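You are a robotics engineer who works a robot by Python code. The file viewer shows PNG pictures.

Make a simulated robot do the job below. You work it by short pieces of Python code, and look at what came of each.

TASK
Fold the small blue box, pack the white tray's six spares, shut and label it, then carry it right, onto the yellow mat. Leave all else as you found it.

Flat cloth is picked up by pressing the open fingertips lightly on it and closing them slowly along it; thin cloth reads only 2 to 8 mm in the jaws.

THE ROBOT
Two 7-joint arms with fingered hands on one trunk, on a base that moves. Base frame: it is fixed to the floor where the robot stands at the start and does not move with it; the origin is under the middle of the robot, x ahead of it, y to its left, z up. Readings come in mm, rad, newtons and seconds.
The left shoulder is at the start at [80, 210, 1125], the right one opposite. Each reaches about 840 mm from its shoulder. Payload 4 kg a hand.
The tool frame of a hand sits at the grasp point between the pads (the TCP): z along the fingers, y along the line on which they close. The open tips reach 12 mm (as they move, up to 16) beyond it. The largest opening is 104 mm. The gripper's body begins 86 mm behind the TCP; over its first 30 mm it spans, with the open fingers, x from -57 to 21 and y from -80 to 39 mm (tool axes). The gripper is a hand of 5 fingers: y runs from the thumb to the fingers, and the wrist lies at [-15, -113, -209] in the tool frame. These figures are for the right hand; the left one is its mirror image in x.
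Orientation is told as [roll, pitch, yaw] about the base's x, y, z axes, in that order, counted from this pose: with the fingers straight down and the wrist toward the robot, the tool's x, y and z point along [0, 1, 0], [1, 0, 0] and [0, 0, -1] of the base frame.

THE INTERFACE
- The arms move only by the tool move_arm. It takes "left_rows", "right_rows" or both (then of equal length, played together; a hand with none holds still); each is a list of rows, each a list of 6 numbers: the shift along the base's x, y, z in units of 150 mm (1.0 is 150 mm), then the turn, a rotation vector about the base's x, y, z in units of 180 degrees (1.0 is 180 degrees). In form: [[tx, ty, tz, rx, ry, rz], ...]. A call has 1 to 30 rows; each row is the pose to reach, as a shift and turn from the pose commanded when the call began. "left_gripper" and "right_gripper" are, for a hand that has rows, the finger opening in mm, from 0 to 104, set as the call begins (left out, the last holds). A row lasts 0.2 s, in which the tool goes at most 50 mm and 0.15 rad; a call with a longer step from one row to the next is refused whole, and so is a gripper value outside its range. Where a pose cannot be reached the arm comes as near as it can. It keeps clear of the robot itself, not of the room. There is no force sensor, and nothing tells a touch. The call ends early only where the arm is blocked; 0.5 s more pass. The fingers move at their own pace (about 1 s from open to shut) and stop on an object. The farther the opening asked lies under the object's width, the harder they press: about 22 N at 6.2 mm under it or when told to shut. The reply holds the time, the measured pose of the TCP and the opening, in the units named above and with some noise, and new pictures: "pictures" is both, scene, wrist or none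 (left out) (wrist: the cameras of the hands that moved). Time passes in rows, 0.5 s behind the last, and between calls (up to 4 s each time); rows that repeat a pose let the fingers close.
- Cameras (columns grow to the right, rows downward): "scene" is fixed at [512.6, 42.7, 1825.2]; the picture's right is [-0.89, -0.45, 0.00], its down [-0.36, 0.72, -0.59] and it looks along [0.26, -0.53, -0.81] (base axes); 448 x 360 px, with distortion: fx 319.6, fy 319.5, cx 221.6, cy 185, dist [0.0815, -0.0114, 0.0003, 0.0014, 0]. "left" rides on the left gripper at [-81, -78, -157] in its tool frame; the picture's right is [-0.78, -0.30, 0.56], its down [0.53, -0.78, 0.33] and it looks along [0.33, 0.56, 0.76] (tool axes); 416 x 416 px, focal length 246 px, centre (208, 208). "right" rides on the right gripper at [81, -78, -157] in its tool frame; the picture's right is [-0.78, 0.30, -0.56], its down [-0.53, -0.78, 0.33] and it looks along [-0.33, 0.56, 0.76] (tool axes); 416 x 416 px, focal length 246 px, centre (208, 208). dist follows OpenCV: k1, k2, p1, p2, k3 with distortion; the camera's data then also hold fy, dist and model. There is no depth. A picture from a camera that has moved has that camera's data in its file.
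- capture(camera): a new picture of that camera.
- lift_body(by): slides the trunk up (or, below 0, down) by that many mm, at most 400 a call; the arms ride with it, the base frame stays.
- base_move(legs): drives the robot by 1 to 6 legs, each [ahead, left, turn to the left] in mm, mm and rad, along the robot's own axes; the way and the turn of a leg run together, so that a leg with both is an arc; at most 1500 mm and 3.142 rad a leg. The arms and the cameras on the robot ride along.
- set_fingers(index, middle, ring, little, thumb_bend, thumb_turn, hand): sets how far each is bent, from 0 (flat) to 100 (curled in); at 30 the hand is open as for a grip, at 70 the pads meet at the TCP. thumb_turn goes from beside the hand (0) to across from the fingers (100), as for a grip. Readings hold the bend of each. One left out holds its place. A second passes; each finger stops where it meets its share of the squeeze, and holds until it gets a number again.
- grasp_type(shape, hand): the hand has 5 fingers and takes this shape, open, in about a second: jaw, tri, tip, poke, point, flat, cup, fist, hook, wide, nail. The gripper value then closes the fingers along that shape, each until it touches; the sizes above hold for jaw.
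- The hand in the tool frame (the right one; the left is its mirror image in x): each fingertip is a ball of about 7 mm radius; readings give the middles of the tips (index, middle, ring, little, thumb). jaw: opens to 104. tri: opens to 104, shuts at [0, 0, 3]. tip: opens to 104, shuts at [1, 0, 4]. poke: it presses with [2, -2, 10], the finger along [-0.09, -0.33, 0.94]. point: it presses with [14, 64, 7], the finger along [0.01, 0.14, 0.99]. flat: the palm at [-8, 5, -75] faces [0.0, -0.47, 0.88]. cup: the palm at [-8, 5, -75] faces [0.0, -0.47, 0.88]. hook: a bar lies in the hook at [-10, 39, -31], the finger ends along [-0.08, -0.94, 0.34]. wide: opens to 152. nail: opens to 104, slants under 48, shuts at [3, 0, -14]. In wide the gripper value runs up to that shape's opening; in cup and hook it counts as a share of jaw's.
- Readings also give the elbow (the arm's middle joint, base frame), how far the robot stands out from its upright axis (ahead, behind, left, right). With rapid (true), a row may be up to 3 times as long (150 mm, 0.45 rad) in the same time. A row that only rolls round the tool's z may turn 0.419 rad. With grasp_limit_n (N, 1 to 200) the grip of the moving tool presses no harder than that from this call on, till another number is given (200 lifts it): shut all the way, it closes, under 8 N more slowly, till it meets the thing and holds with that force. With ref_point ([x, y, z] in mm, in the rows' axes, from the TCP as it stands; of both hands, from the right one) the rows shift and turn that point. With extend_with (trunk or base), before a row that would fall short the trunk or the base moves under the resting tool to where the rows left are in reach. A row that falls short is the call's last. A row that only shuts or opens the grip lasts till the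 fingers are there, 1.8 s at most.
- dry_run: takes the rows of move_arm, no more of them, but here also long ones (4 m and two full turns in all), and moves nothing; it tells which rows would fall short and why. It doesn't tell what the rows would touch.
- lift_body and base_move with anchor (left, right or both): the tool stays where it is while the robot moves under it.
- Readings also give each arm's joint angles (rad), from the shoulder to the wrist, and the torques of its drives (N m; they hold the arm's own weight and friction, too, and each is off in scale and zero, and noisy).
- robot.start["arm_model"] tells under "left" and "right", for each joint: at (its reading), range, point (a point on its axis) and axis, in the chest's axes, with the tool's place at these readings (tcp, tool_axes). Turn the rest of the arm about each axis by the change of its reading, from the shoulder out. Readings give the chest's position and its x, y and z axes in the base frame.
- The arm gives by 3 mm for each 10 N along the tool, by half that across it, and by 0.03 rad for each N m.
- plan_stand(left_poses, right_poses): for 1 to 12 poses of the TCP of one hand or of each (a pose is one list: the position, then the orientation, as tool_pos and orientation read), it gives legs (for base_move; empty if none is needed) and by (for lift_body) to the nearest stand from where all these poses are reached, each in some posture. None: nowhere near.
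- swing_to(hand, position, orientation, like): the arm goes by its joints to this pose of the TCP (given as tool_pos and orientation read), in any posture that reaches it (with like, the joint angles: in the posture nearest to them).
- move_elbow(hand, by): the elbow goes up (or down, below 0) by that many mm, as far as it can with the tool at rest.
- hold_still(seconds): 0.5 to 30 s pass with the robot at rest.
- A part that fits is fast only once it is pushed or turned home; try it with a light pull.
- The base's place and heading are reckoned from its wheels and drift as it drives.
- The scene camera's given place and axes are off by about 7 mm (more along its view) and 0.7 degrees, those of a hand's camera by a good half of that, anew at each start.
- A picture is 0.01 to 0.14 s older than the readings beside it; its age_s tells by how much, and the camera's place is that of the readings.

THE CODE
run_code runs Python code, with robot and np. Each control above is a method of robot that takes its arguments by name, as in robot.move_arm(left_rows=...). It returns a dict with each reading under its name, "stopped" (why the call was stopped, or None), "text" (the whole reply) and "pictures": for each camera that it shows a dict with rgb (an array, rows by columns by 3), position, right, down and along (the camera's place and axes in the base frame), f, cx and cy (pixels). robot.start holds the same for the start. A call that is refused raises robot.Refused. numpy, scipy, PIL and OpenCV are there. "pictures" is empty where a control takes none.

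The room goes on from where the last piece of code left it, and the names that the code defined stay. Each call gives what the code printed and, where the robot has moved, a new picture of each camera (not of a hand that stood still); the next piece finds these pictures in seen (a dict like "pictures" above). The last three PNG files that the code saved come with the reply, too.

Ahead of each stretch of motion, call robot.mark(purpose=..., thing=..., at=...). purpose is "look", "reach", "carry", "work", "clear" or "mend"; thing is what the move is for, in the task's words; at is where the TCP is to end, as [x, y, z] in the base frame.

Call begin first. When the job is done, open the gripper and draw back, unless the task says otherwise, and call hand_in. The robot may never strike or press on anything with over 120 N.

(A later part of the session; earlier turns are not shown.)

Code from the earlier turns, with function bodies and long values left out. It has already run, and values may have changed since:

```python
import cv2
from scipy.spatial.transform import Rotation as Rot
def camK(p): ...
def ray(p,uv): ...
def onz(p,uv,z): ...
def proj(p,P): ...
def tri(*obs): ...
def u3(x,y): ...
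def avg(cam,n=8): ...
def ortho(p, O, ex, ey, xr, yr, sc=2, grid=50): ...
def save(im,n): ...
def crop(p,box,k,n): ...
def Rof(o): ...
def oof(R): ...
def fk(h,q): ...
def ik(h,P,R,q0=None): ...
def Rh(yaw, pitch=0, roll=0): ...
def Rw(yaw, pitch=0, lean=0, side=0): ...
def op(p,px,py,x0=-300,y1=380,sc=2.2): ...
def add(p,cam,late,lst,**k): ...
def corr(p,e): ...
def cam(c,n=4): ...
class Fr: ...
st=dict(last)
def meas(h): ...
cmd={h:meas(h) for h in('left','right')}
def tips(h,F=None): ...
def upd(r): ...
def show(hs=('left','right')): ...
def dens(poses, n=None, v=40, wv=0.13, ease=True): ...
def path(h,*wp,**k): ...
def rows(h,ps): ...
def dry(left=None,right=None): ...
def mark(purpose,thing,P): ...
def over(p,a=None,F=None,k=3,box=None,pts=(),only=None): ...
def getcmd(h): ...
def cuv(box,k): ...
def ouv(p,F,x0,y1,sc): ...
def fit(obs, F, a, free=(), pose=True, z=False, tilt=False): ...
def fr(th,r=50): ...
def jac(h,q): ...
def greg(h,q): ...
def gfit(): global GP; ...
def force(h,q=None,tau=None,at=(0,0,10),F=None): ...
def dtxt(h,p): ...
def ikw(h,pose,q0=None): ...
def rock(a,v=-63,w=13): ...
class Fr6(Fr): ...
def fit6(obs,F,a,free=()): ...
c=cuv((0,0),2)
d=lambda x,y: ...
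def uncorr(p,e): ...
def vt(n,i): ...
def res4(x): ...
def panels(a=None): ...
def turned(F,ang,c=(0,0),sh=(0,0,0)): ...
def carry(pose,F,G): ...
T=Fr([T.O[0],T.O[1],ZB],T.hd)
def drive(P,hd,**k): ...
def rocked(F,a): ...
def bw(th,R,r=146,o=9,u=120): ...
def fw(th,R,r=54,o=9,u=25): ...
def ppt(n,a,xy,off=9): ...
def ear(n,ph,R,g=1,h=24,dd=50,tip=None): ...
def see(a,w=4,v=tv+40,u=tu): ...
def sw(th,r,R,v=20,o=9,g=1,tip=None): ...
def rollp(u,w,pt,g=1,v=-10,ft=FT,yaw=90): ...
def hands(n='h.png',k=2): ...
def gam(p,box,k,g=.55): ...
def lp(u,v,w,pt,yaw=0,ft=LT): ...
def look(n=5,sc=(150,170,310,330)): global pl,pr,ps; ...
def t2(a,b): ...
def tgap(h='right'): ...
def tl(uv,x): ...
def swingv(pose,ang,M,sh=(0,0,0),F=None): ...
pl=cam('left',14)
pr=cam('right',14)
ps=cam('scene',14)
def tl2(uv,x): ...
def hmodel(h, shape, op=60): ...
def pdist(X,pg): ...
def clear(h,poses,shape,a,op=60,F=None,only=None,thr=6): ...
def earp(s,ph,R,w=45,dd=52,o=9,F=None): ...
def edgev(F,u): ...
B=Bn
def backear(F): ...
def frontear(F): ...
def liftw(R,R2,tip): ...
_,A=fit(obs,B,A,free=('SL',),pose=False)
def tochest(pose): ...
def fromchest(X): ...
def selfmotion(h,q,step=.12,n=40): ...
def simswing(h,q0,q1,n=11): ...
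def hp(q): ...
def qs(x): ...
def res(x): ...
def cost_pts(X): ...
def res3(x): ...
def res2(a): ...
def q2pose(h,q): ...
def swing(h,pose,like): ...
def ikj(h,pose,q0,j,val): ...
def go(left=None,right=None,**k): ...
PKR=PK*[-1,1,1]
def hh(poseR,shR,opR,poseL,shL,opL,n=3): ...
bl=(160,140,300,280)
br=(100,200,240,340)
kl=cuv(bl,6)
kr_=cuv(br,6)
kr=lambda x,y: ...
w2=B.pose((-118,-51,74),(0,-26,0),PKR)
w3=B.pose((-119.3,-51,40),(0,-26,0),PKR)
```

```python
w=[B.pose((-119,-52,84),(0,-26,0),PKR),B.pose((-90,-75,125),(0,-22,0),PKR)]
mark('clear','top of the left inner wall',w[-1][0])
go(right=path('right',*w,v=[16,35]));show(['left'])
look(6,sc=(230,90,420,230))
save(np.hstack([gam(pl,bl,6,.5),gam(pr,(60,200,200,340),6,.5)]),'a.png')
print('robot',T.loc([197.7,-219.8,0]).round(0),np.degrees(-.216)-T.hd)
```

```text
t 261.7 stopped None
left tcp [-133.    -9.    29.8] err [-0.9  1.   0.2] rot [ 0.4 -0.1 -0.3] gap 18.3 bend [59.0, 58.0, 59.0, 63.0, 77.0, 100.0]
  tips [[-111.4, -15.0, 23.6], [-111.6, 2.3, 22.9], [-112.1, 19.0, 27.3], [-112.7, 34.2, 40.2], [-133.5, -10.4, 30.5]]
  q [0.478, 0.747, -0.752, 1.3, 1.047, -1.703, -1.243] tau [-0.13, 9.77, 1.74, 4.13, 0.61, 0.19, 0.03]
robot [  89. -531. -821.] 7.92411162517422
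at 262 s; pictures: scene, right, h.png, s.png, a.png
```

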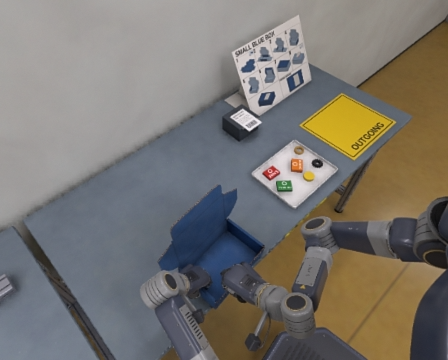

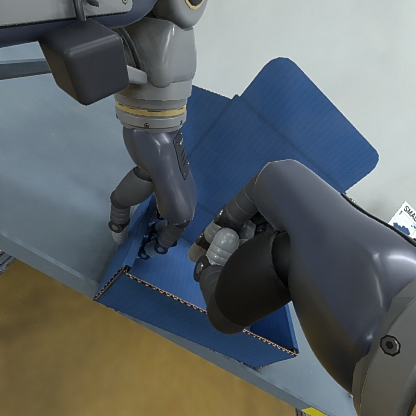

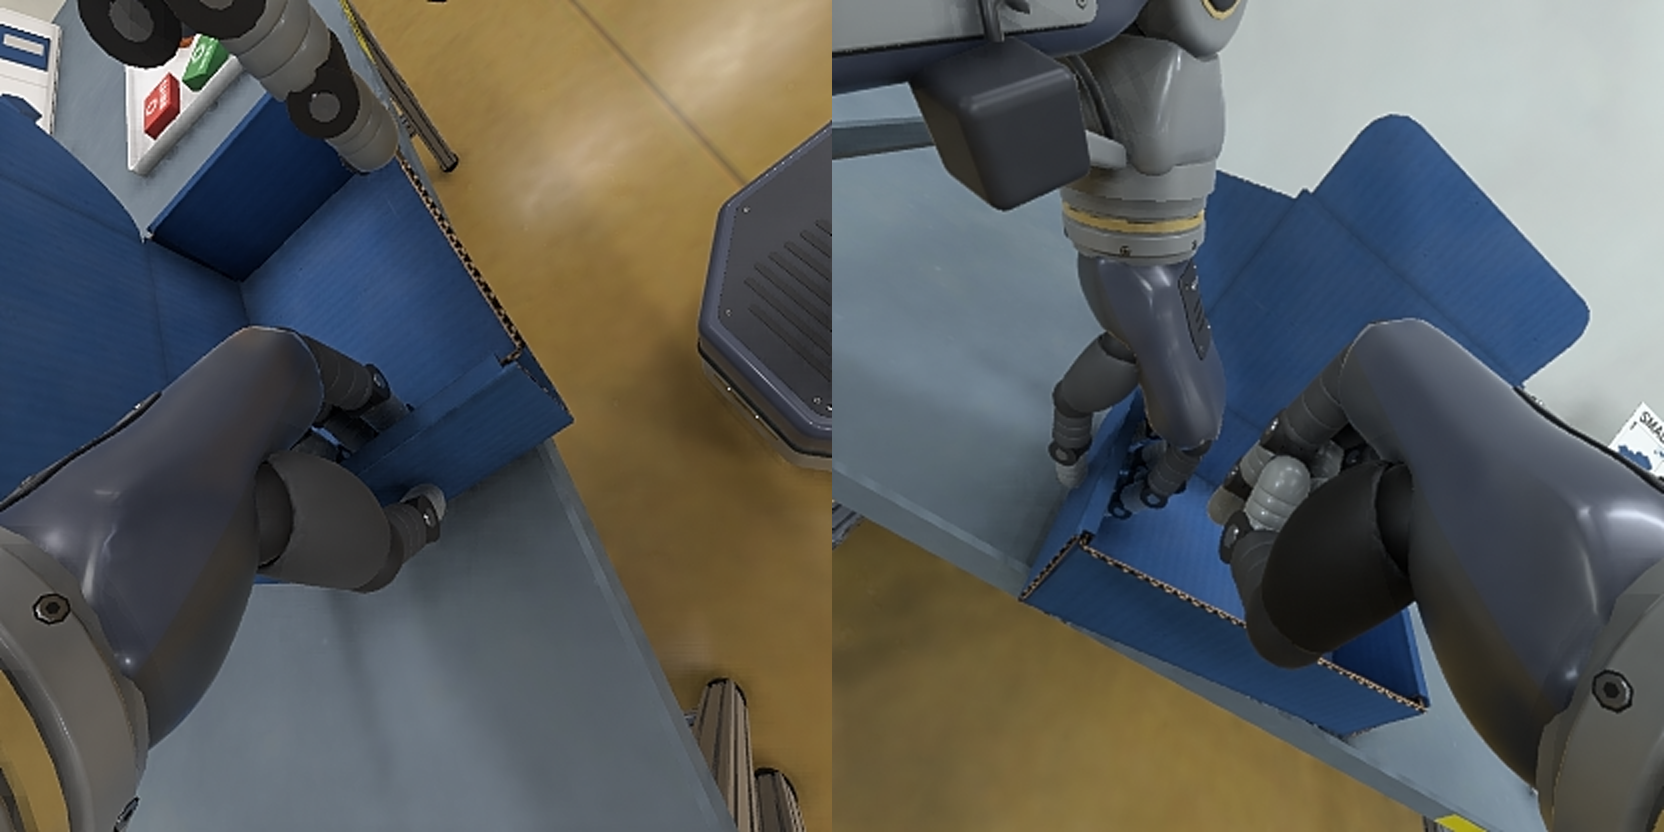

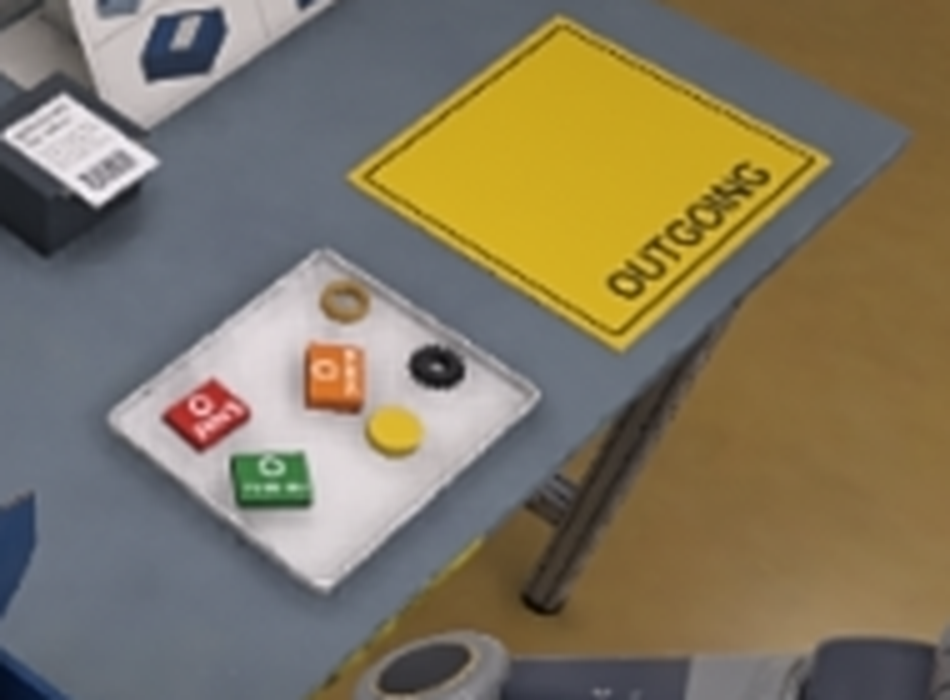

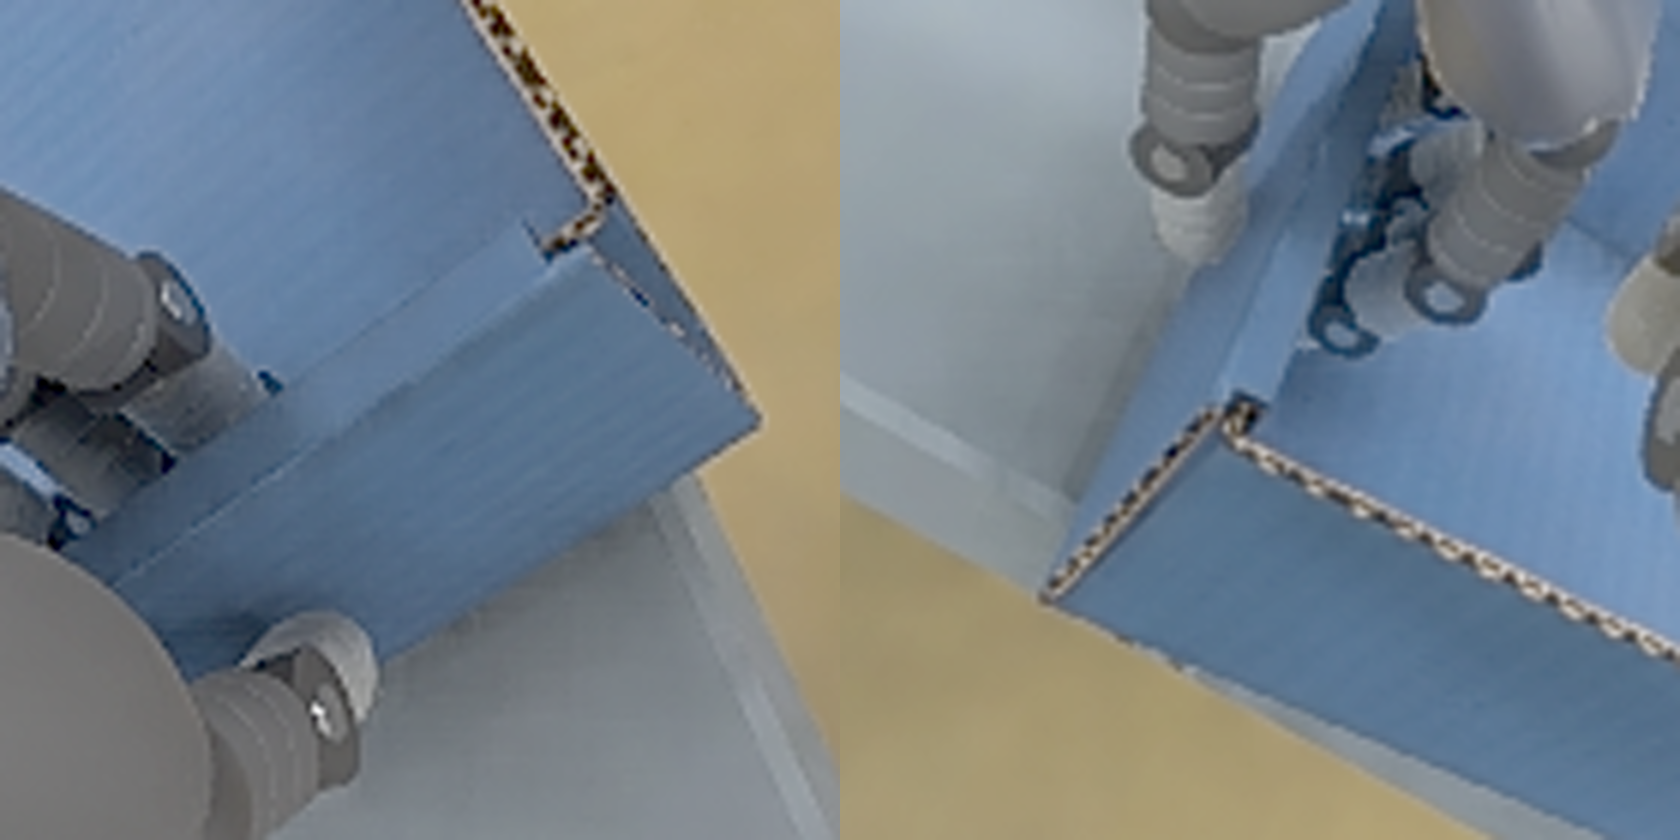

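```python
k5=cuv((230,90,420,230),5);Z=818.3
def tz(uv,h): return T.loc(onz(ps,k5(*uv),Z+h)).round(0)
print('tray',[tz(uv,17).tolist() for uv in[(106,417),(322,248),(543,394),(325,590)]])
print('mat',[tz(uv,1).tolist() for uv in[(345,177),(559,14),(833,161),(622,353)]],'table corner',tz((912,132),0))
for n,uv,h in[('red',(207,412),18),('green',(271,474),18),('orange',(334,372),26),('yellow',(394,429),14),('ring',(344,300),12),('gear',(437,366),14)]: print(n,tz(uv,h))
for h in(60,80): print('label',h,[tz(uv,h).tolist() for uv in[(0,132),(62,92),(160,161),(95,208)]])
print('disp foot',tz((48,254),0),tz((143,197),0))
```

```text
tray [[353.0, 154.0, 14.0], [618.0, 153.0, 14.0], [617.0, -67.0, 14.0], [351.0, -65.0, 14.0]]
mat [[715.0, 201.0, -2.0], [1035.0, 200.0, -2.0], [1032.0, -83.0, -2.0], [712.0, -81.0, -2.0]] table corner [1114. -111.   -3.]
red [413. 102.  15.]
green [403.  29.  15.]
orange [511.  56.  23.]
yellow [508.  -7.  11.]
ring [589. 105.   9.]
gear [584.   8.  11.]
label 60 [[488.0, 411.0, 57.0], [563.0, 409.0, 57.0], [561.0, 291.0, 57.0], [480.0, 291.0, 57.0]]
label 80 [[472.0, 395.0, 77.0], [545.0, 394.0, 77.0], [543.0, 278.0, 77.0], [464.0, 278.0, 77.0]]
disp foot [458. 319.  -3.] [568. 310.  -3.]
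at 262 s; pictures: none, as the robot has not moved
```

```python
A.update(IL=180,SL=90,KL=90,FL=90)
obs=[(pl,'base',0,c(574,422)),(pl,'K',2,c(148,232)),(pl,'base',2,c(243,281)),(pr,'base',0,d(1019,600)),(pr,'F',2,d(1427,710)),(pr,'F',3,d(1083,545)),(pr,'L',3,d(1303,190))]
Bn,An=fit(obs,B,A,free=('F','K','L'))
Bt=Fr(T.P(178,8,0),T.hd)
x0,y0,h0=st['robot x, y, heading']
Pn=Bt.O+Bt.Rz@Bn.Rz.T@(np.array([x0,y0,Bn.O[2]])-Bn.O);hn=np.degrees(h0)+Bt.hd-Bn.hd
print(T.loc(Pn).round(0),hn-T.hd,st['stands out'])
save(np.hstack([over(pl,An,F=Bn,k=2),over(pr,An,F=Bn,k=2)]),'h.png')
```

```text
shift [-8.5  1.  -0.   0.3] T [ 14.2 -38.    0. ] 4.7 {'F': 88.6, 'K': 88.9, 'L': -9.6} res [ 0.1  0.5  0.2  0.2 -2.6 -0.4  0.   1.3  0.1  0.8 -0.2 -0.8 -0.   0.1]
[ 212. -489.    0.] 3.2079393252607353 [564.0, 270.0, 379.0, 286.0]
at 262 s; pictures: h.png
```

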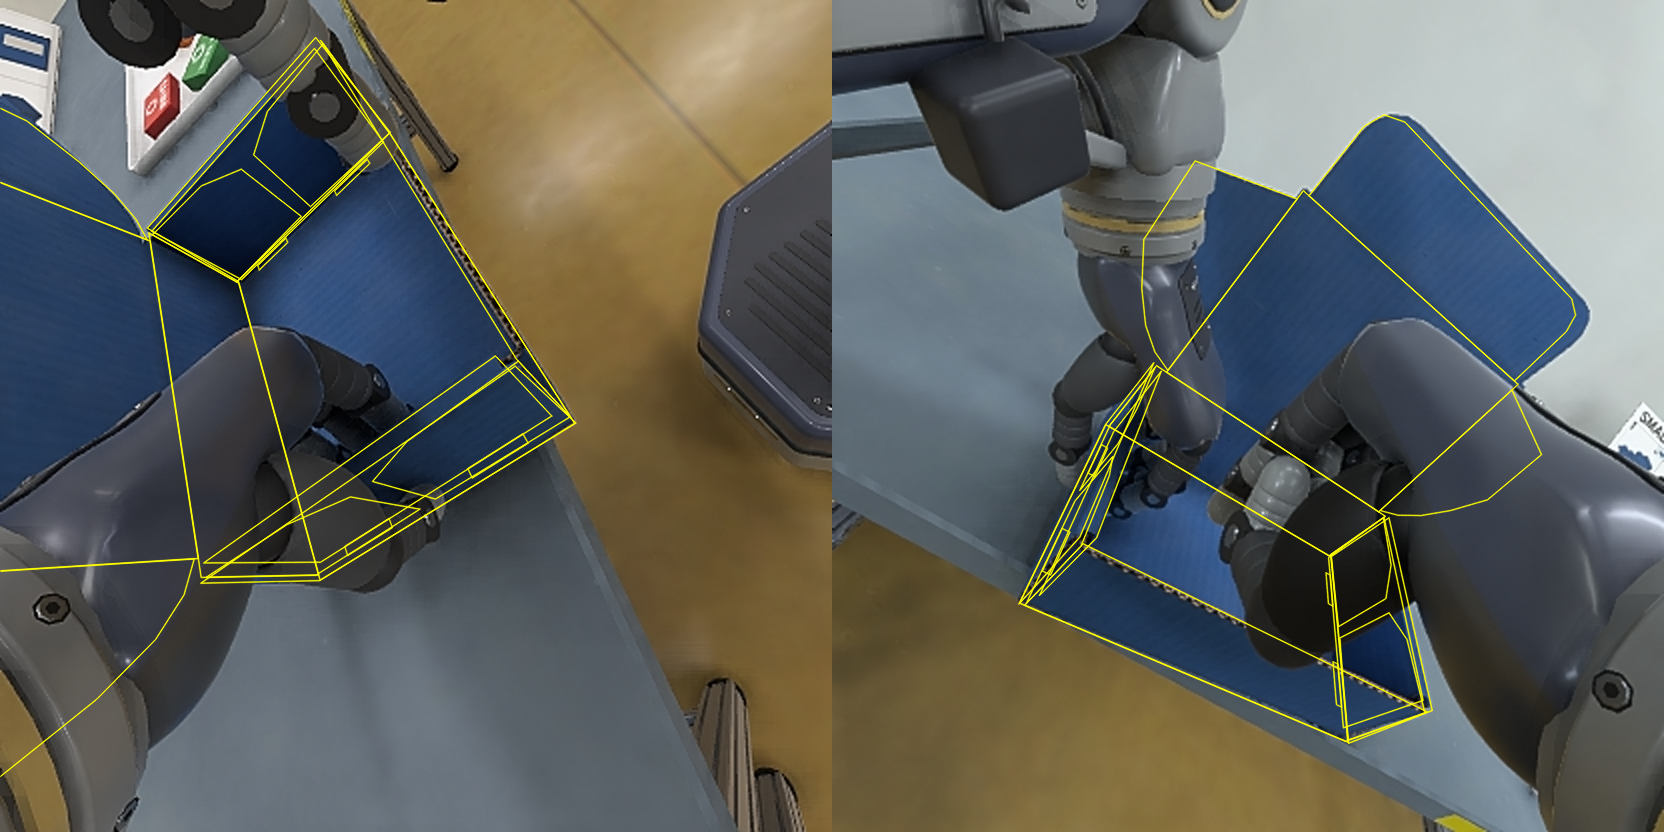

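```python
B=Bn;A=An
def drive2(P,hd,**k):
    x0,y0,h0=st['robot x, y, heading'];th=np.radians(hd)-h0
    dl=Rot.from_euler('z',-h0-th/2).apply([P[0]-x0,P[1]-y0,0])/np.sinc(th/2/np.pi)
    r=upd(robot.base_move(legs=[[float(dl[0]),float(dl[1]),float(th)]],**k));x1,y1,h1=st['robot x, y, heading']
    print(dl[:2].round(1),round(th,3),r['stopped'],st['robot x, y, heading'],r['time_s'])
    F0=Fr(np.array([x0,y0,0.]),np.degrees(h0));F1=Fr(np.array([x1,y1,0.]),np.degrees(h1))
    for h in cmd: cmd[h]=carry(cmd[h],F0,F1)
    return F0,F1
mark('carry','small blue box',carry(cmd['left'],B,Bt)[0])
F0,F1=drive2(Pn,hn)
B=Fr(carry((B.O,np.eye(3)),F0,F1)[0],B.hd+F1.hd-F0.hd);print(T.loc(B.O).round(1),B.hd-T.hd)
show()
look(5,sc=(160,120,350,330))
save(np.hstack([over(pl,A,k=2),over(pr,A,k=2)]),'h.png');save(over(ps,A,k=5,box=(160,120,350,310)),'s.png')
```

```text
[  29.4 -126.5] -0.082 None [195.0, -350.5, -0.299] 263.4
[178.8   9.4   0. ] -0.03937739967234677
t 263.4 stopped None
left tcp [-125.3   -9.8   27.9] err [-1.6  0.6 -1.7] rot [ 0.4 -0.3 -0.3] gap 17.1 bend [58.0, 59.0, 63.0, 64.0, 77.0, 100.0]
  tips [[-102.6, -15.4, 21.7], [-106.3, 1.4, 20.5], [-107.3, 16.9, 26.2], [-106.7, 32.4, 38.1], [-125.8, -11.2, 28.6]]
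  q [0.478, 0.744, -0.752, 1.304, 1.045, -1.702, -1.244] tau [-0.42, 9.9, 1.85, 4.61, 0.9, 0.44, -0.01]
right tcp [-83.1 -81.2 134.3] err [-3.2 -3.7 -0.7] rot [0.5 0.2 0.3] gap 0.1 bend [71.0, 93.0, 95.0, 96.0, 100.0, 100.0]
  tips [[-85.4, -80.1, 131.7], [-74.0, -101.5, 176.8], [-57.6, -108.2, 182.5], [-45.8, -112.7, 188.6], [-88.5, -98.9, 171.3]]
  q [-0.211, 0.803, -1.255, 1.782, -0.281, -1.923, 1.347] tau [-0.26, 10.5, 3.31, 1.8, -1.47, 0.3, 0.1]
at 263 s; pictures: scene, right, left, h.png, s.png
```

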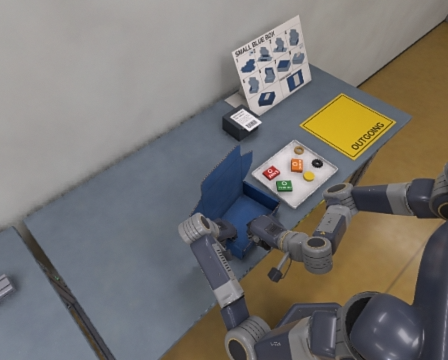

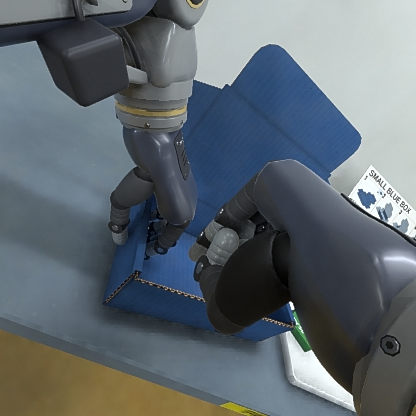

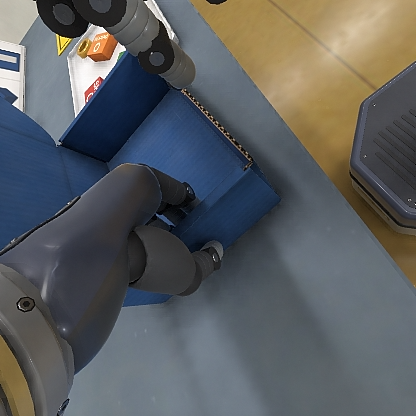

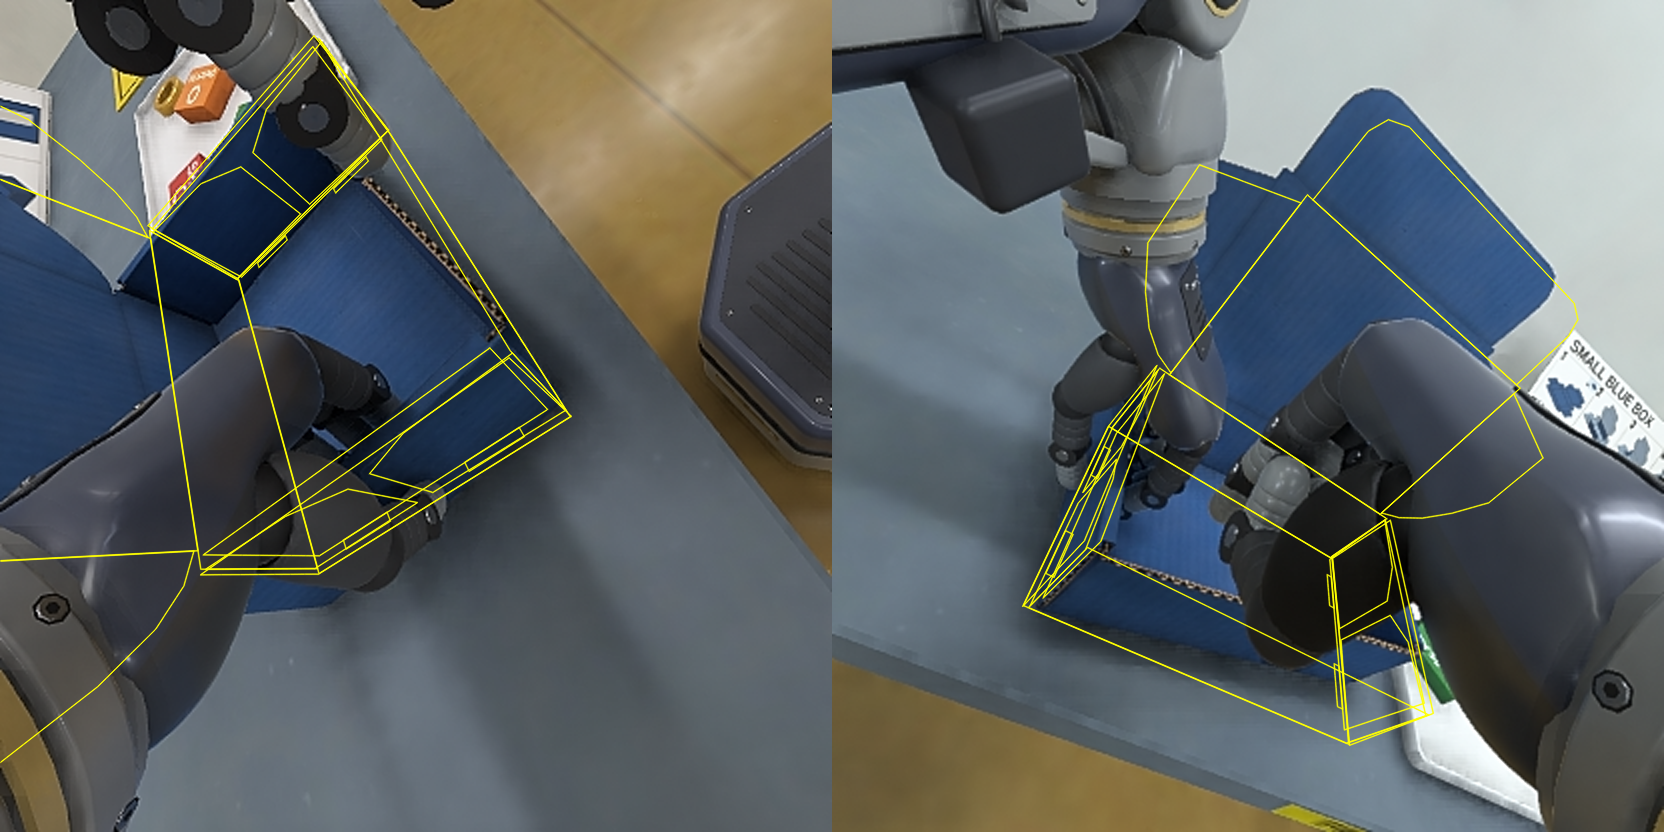

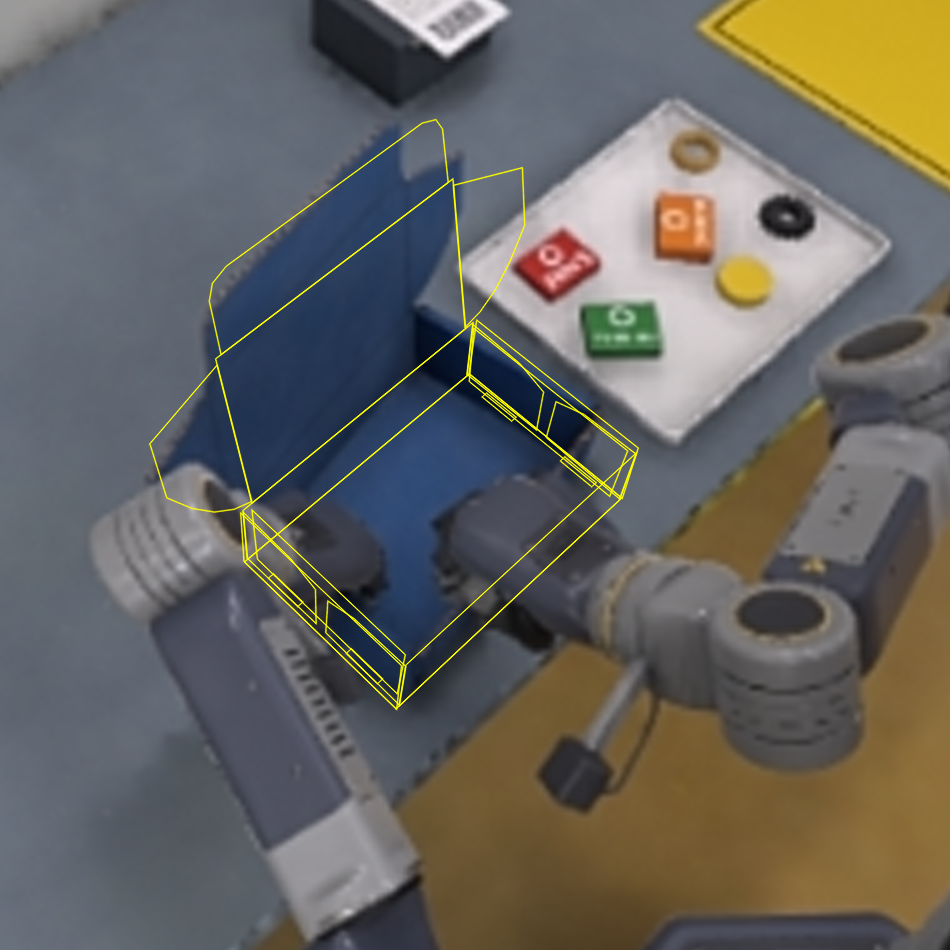

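```python
obs=[(pl,'base',0,c(562,401)),(pl,'K',2,c(118,286)),(pl,'base',2,c(215,325)),(pr,'base',0,d(1039,607)),(pr,'F',2,d(1421,653)),(pr,'F',3,d(1103,556)),(pr,'L',3,d(1284,170))]
B,A=fit(obs,B,A,free=())
g1=carry(cmd['left'],B,turned(B,-4,c=(-111,0)))
hv=T.pose((425,-25,150),(-20,-5,0))
pR=path('right',T.pose((200,-80,150),(-5,-18,0)),hv);pL=path('left',g1,n=len(pR))
print(len(pR),dtxt('right',pR),dtxt('left',pL))
mark('reach','spares in the white tray',hv[0])
go(left=pL,right=pR,grasp_limit_n=200)
upd(robot.grasp_type(shape='tri',hand='right'))
show();print(st['right_fingertips'])
look(5,sc=None)
save(np.hstack([over(pl,A,k=2),cv2.resize(pr['rgb'],None,fx=2,fy=2,interpolation=cv2.INTER_CUBIC)]),'h.png');save(over(ps,A,k=5,box=(160,120,350,310)),'s.png')
```

```text
shift [-5.5 17.9  0.   9.3] T [173.4  27.3   0. ] 9.3 {} res [-1.2  0.3  0.6 -0.2 -1.8 -0.1 -0.6  1.9 -0.3  1.3  0.6 -1.1 -1.9  0.1]
9 every row is in reach every row is in reach
t 267.2 stopped None
left tcp [-125.8   -9.    29. ] err [-4.  -0.9 -0.6] rot [ 0.1 -0.6 -0.1] gap 15.8 bend [57.0, 59.0, 63.0, 64.0, 75.0, 100.0]
  tips [[-104.4, -20.3, 23.1], [-104.9, -2.8, 22.0], [-101.8, 13.9, 27.3], [-99.1, 27.7, 39.6], [-122.4, -13.0, 30.4]]
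  q [0.476, 0.757, -0.757, 1.285, 1.066, -1.723, -1.306] tau [-0.05, 10.3, 1.93, 4.62, 0.74, 0.17, -0.02]
right tcp [236.8 -95.6 149.9] err [-3.1 -3.6 -0.1] rot [0.5 0.  0.5] gap 94.2 bend [32.0, 35.0, 95.0, 96.0, 34.0, 98.0]
  tips [[256.7, -42.6, 150.7], [269.6, -53.5, 150.3], [253.5, -118.2, 203.9], [262.5, -125.0, 211.0], [208.7, -145.2, 142.6]]
  q [0.778, 0.552, -0.949, 2.185, 0.04, -1.897, 0.665] tau [-0.14, 8.03, 1.68, 1.59, -0.72, 0.81, 0.07]
[[8.2, 55.9, 3.8], [-8.4, 52.6, 3.8], [-25.1, -7.3, -54.9], [-36.2, -8.4, -62.2], [0.7, -57.4, 2.7]]
at 267 s; pictures: scene, right, left, h.png, s.png
```

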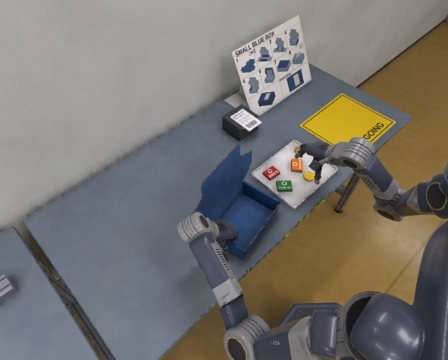

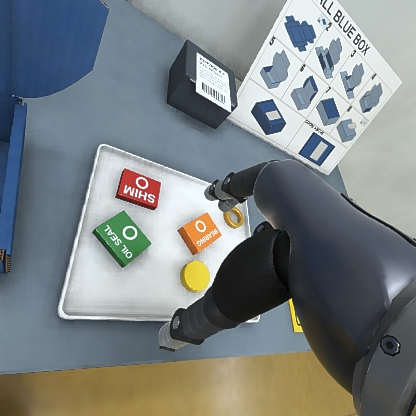

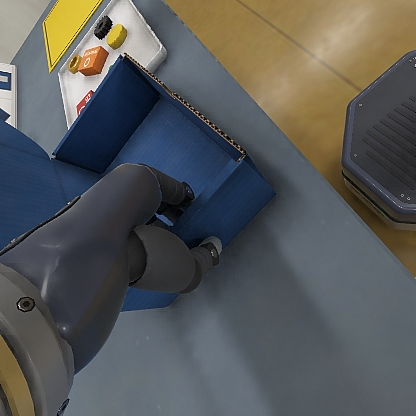

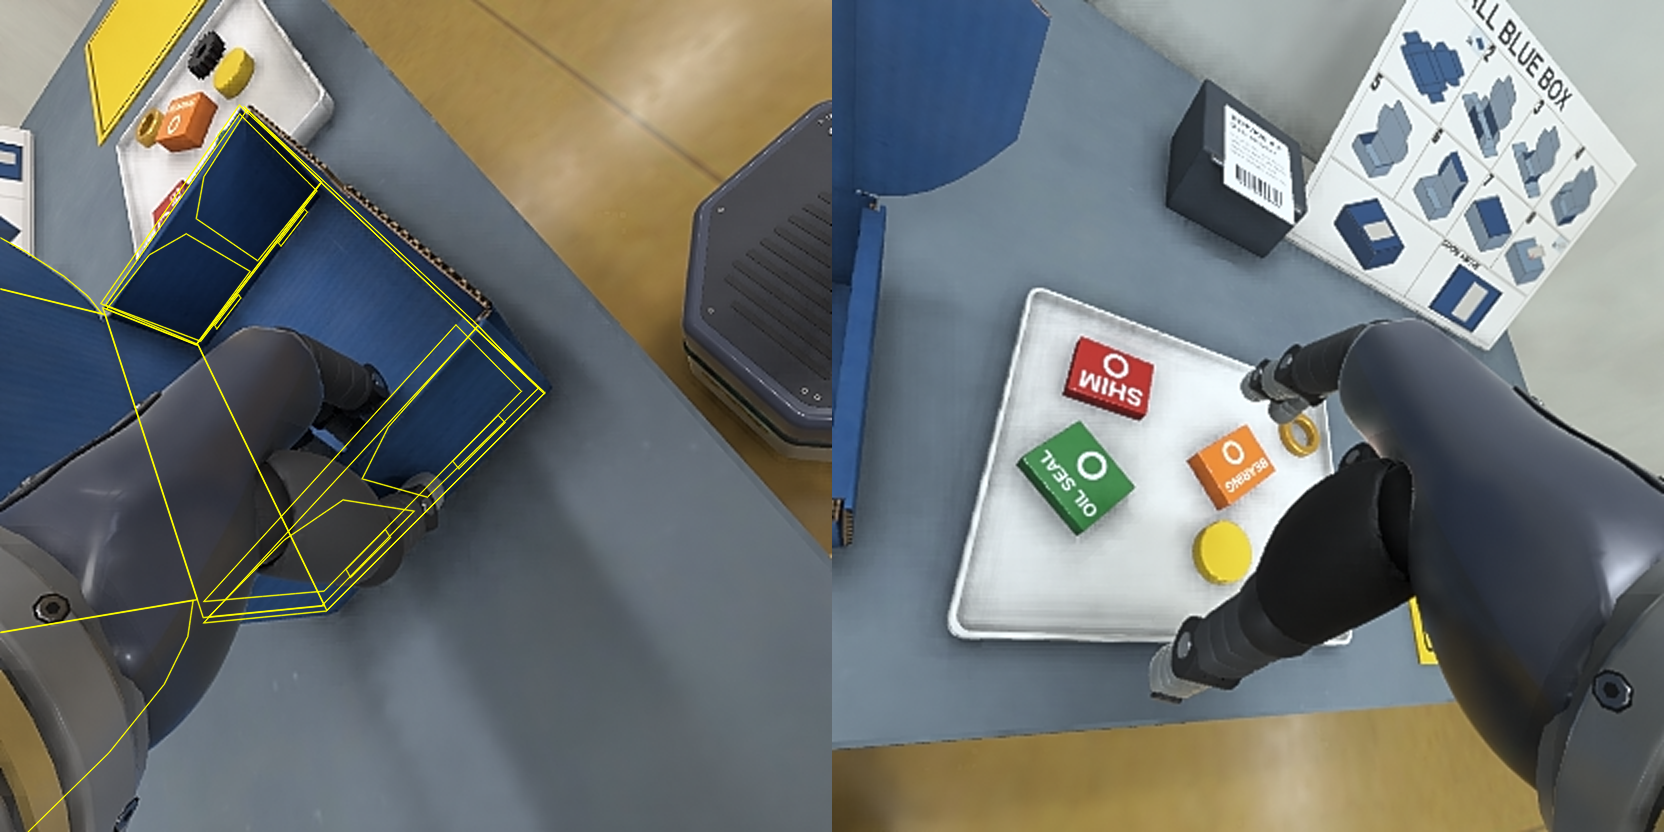

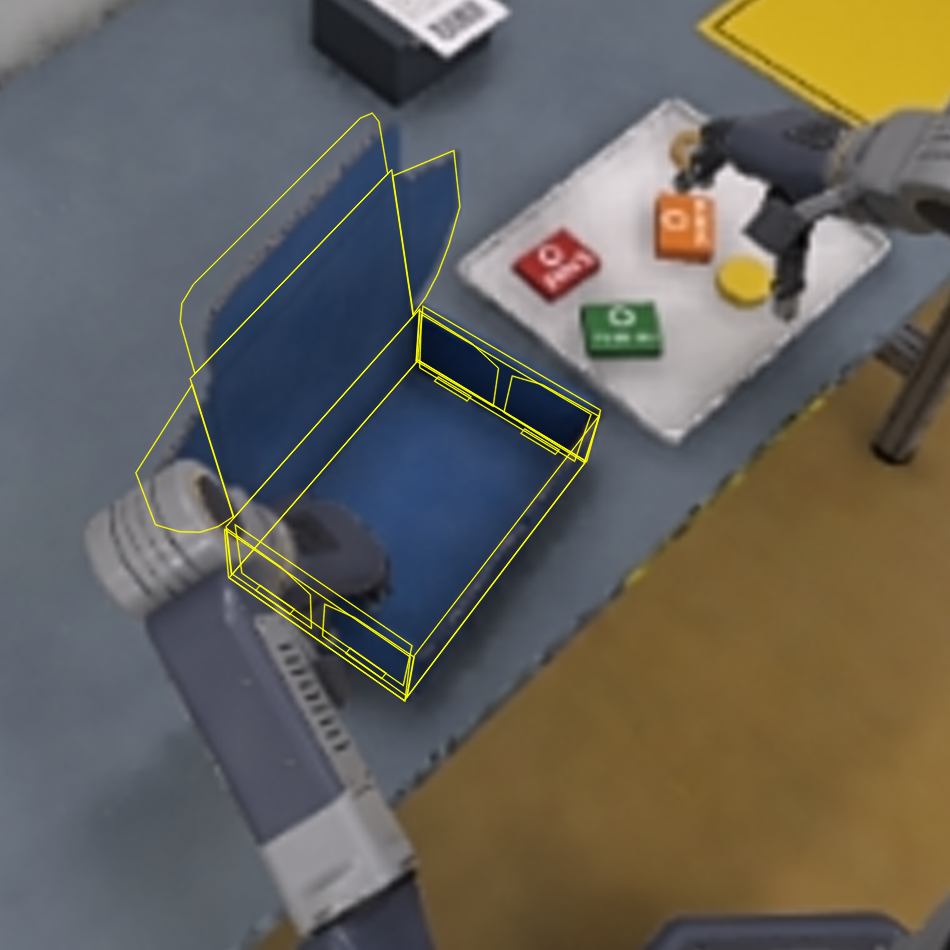

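```python
pr=cam('right',12);R2c=pr;S2c=ps=cam('scene',8);L2c=pl
im=pr['rgb']
M=cv2.getPerspectiveTransform(np.float32([[300,-12],[403,82],[327,175],[228,119]]),np.float32([[0,0],[1000,0],[1000,900],[0,900]]))
save(cv2.warpPerspective(im,M,(1000,900),flags=cv2.INTER_LANCZOS4),'a.png')
bx=(50,130,270,330);save(gam(pr,bx,6,1.),'b.png')
save(gam(pr,(155,25,255,140),8,.6),'c.png')
```

```text
at 267 s; pictures: a.png, b.png, c.png
```

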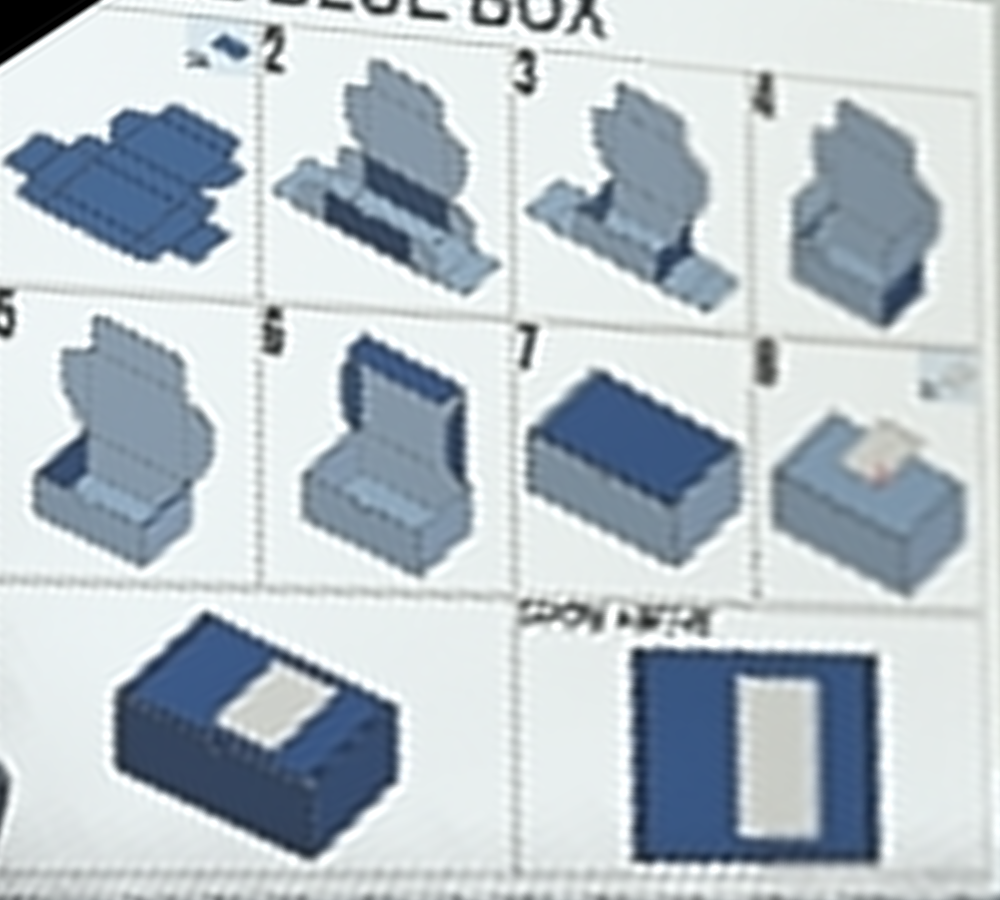

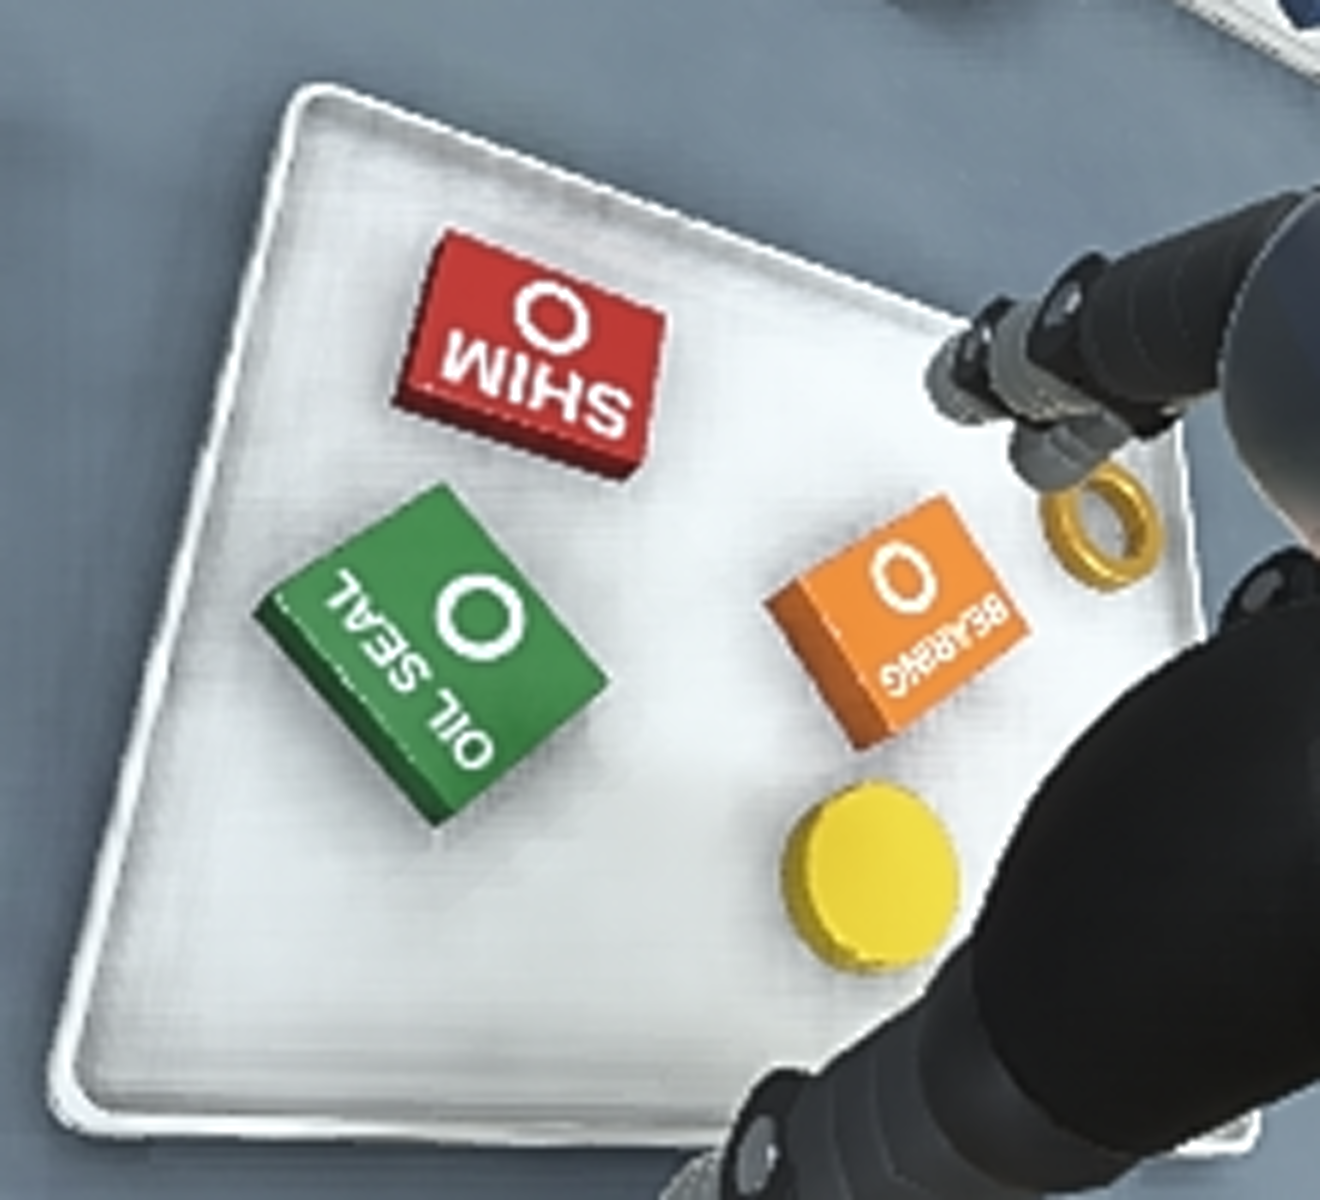

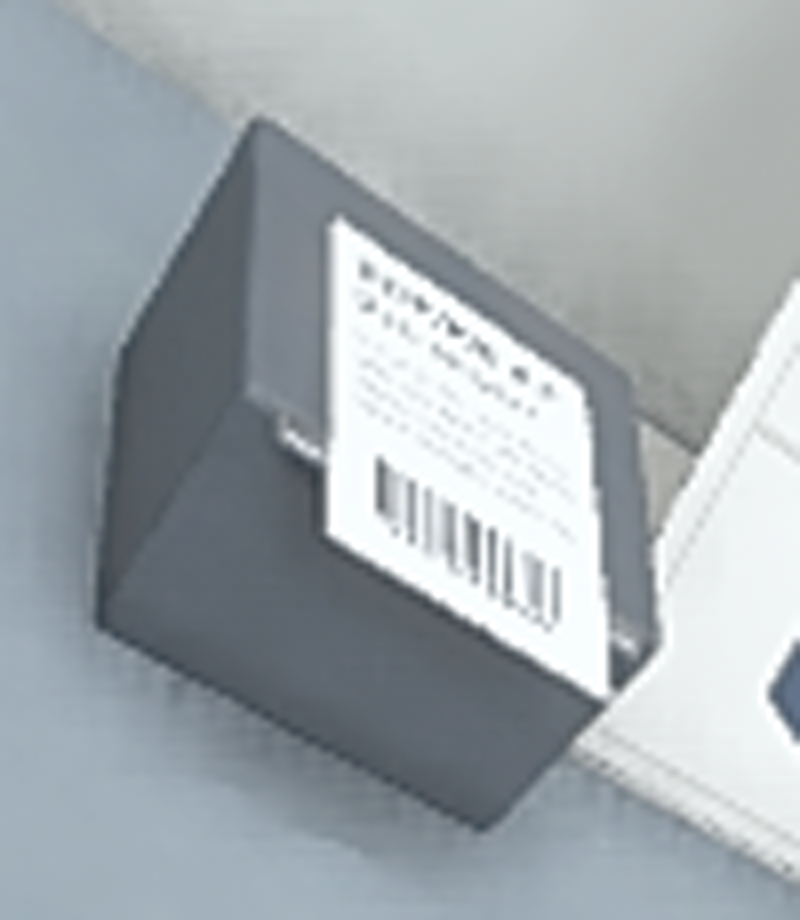

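```python
kb=cuv(bx,6)
def hgt(p,top,bot,z0):
    Xb=onz(p,bot,z0);o,v=ray(p,top);t=((Xb-o)[:2]@v[:2])/(v[:2]@v[:2]);return (o+t*v)[2]-z0
Z0=B.O[2]
print('h green',hgt(pr,kb(455,808),kb(437,830),Z0),hgt(pr,kb(275,585),kb(254,613),Z0),'red',hgt(pr,kb(407,372),kb(392,407),Z0),hgt(pr,kb(645,455),kb(628,481),Z0),'orange',hgt(pr,kb(797,578),kb(764,602),Z0),hgt(pr,kb(893,735),kb(858,752),Z0),'yel',hgt(pr,kb(804,868),kb(782,876),Z0))
def rect(uvs,h):
    X=np.array([T.loc(onz(pr,kb(*u),Z0+h)) for u in uvs])[:,:2];e=np.roll(X,-1,0)-X
    print(X.mean(0).round(1),np.linalg.norm(e,axis=1).round(1),np.degrees(np.arctan2(e[:,1],e[:,0])).round(1))
rect([(443,481),(610,680),(455,808),(275,585)],17);rect([(446,230),(667,313),(645,455),(407,372)],17);rect([(797,578),(943,494),(1033,632),(893,735)],26)
rect([(881,779),(959,870),(881,963),(804,870)],14);rect([(1105,459),(1166,520),(1118,582),(1058,518)],12)
print('tray',[T.loc(onz(pr,kb(*u),Z0+14)).round(0).tolist() for u in[(305,82),(45,1135),(1265,1152)]])
sb=(245,135,345,215);save(gam(ps,sb,12,1.),'a.png');save(gam(pl,(50,5,150,125),9,1.),'b.png')
```

```text
h green 13.500950996860524 16.335197873585344 red 15.393318736176639 12.482047011539066 orange 16.608515104032108 15.735599032782488 yel 9.863376631034043
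[400.8  28.3] [54.8 43.  54.8 41.4] [ -42.4 -133.1  136.    46.8]
[413.6 103.5] [55.2 41.  55.6 39.4] [ -2.9 -94.3 175.4  85.1]
[510.1  54.7] [54.1 42.4 55.5 42.5] [  38.   -50.6 -141.8  127.6]
[506.   -6.8] [28.9 31.9 27.2 31.2] [ -41.2 -134.4  137.3   48.7]
[589.6 104.9] [27.1 33.9 25.9 32.3] [ -32.9 -131.   143.8   50.9]
tray [[353.0, 154.0, 14.0], [350.0, -64.0, 14.0], [619.0, -65.0, 14.0]]
at 267 s; pictures: a.png, b.png
```

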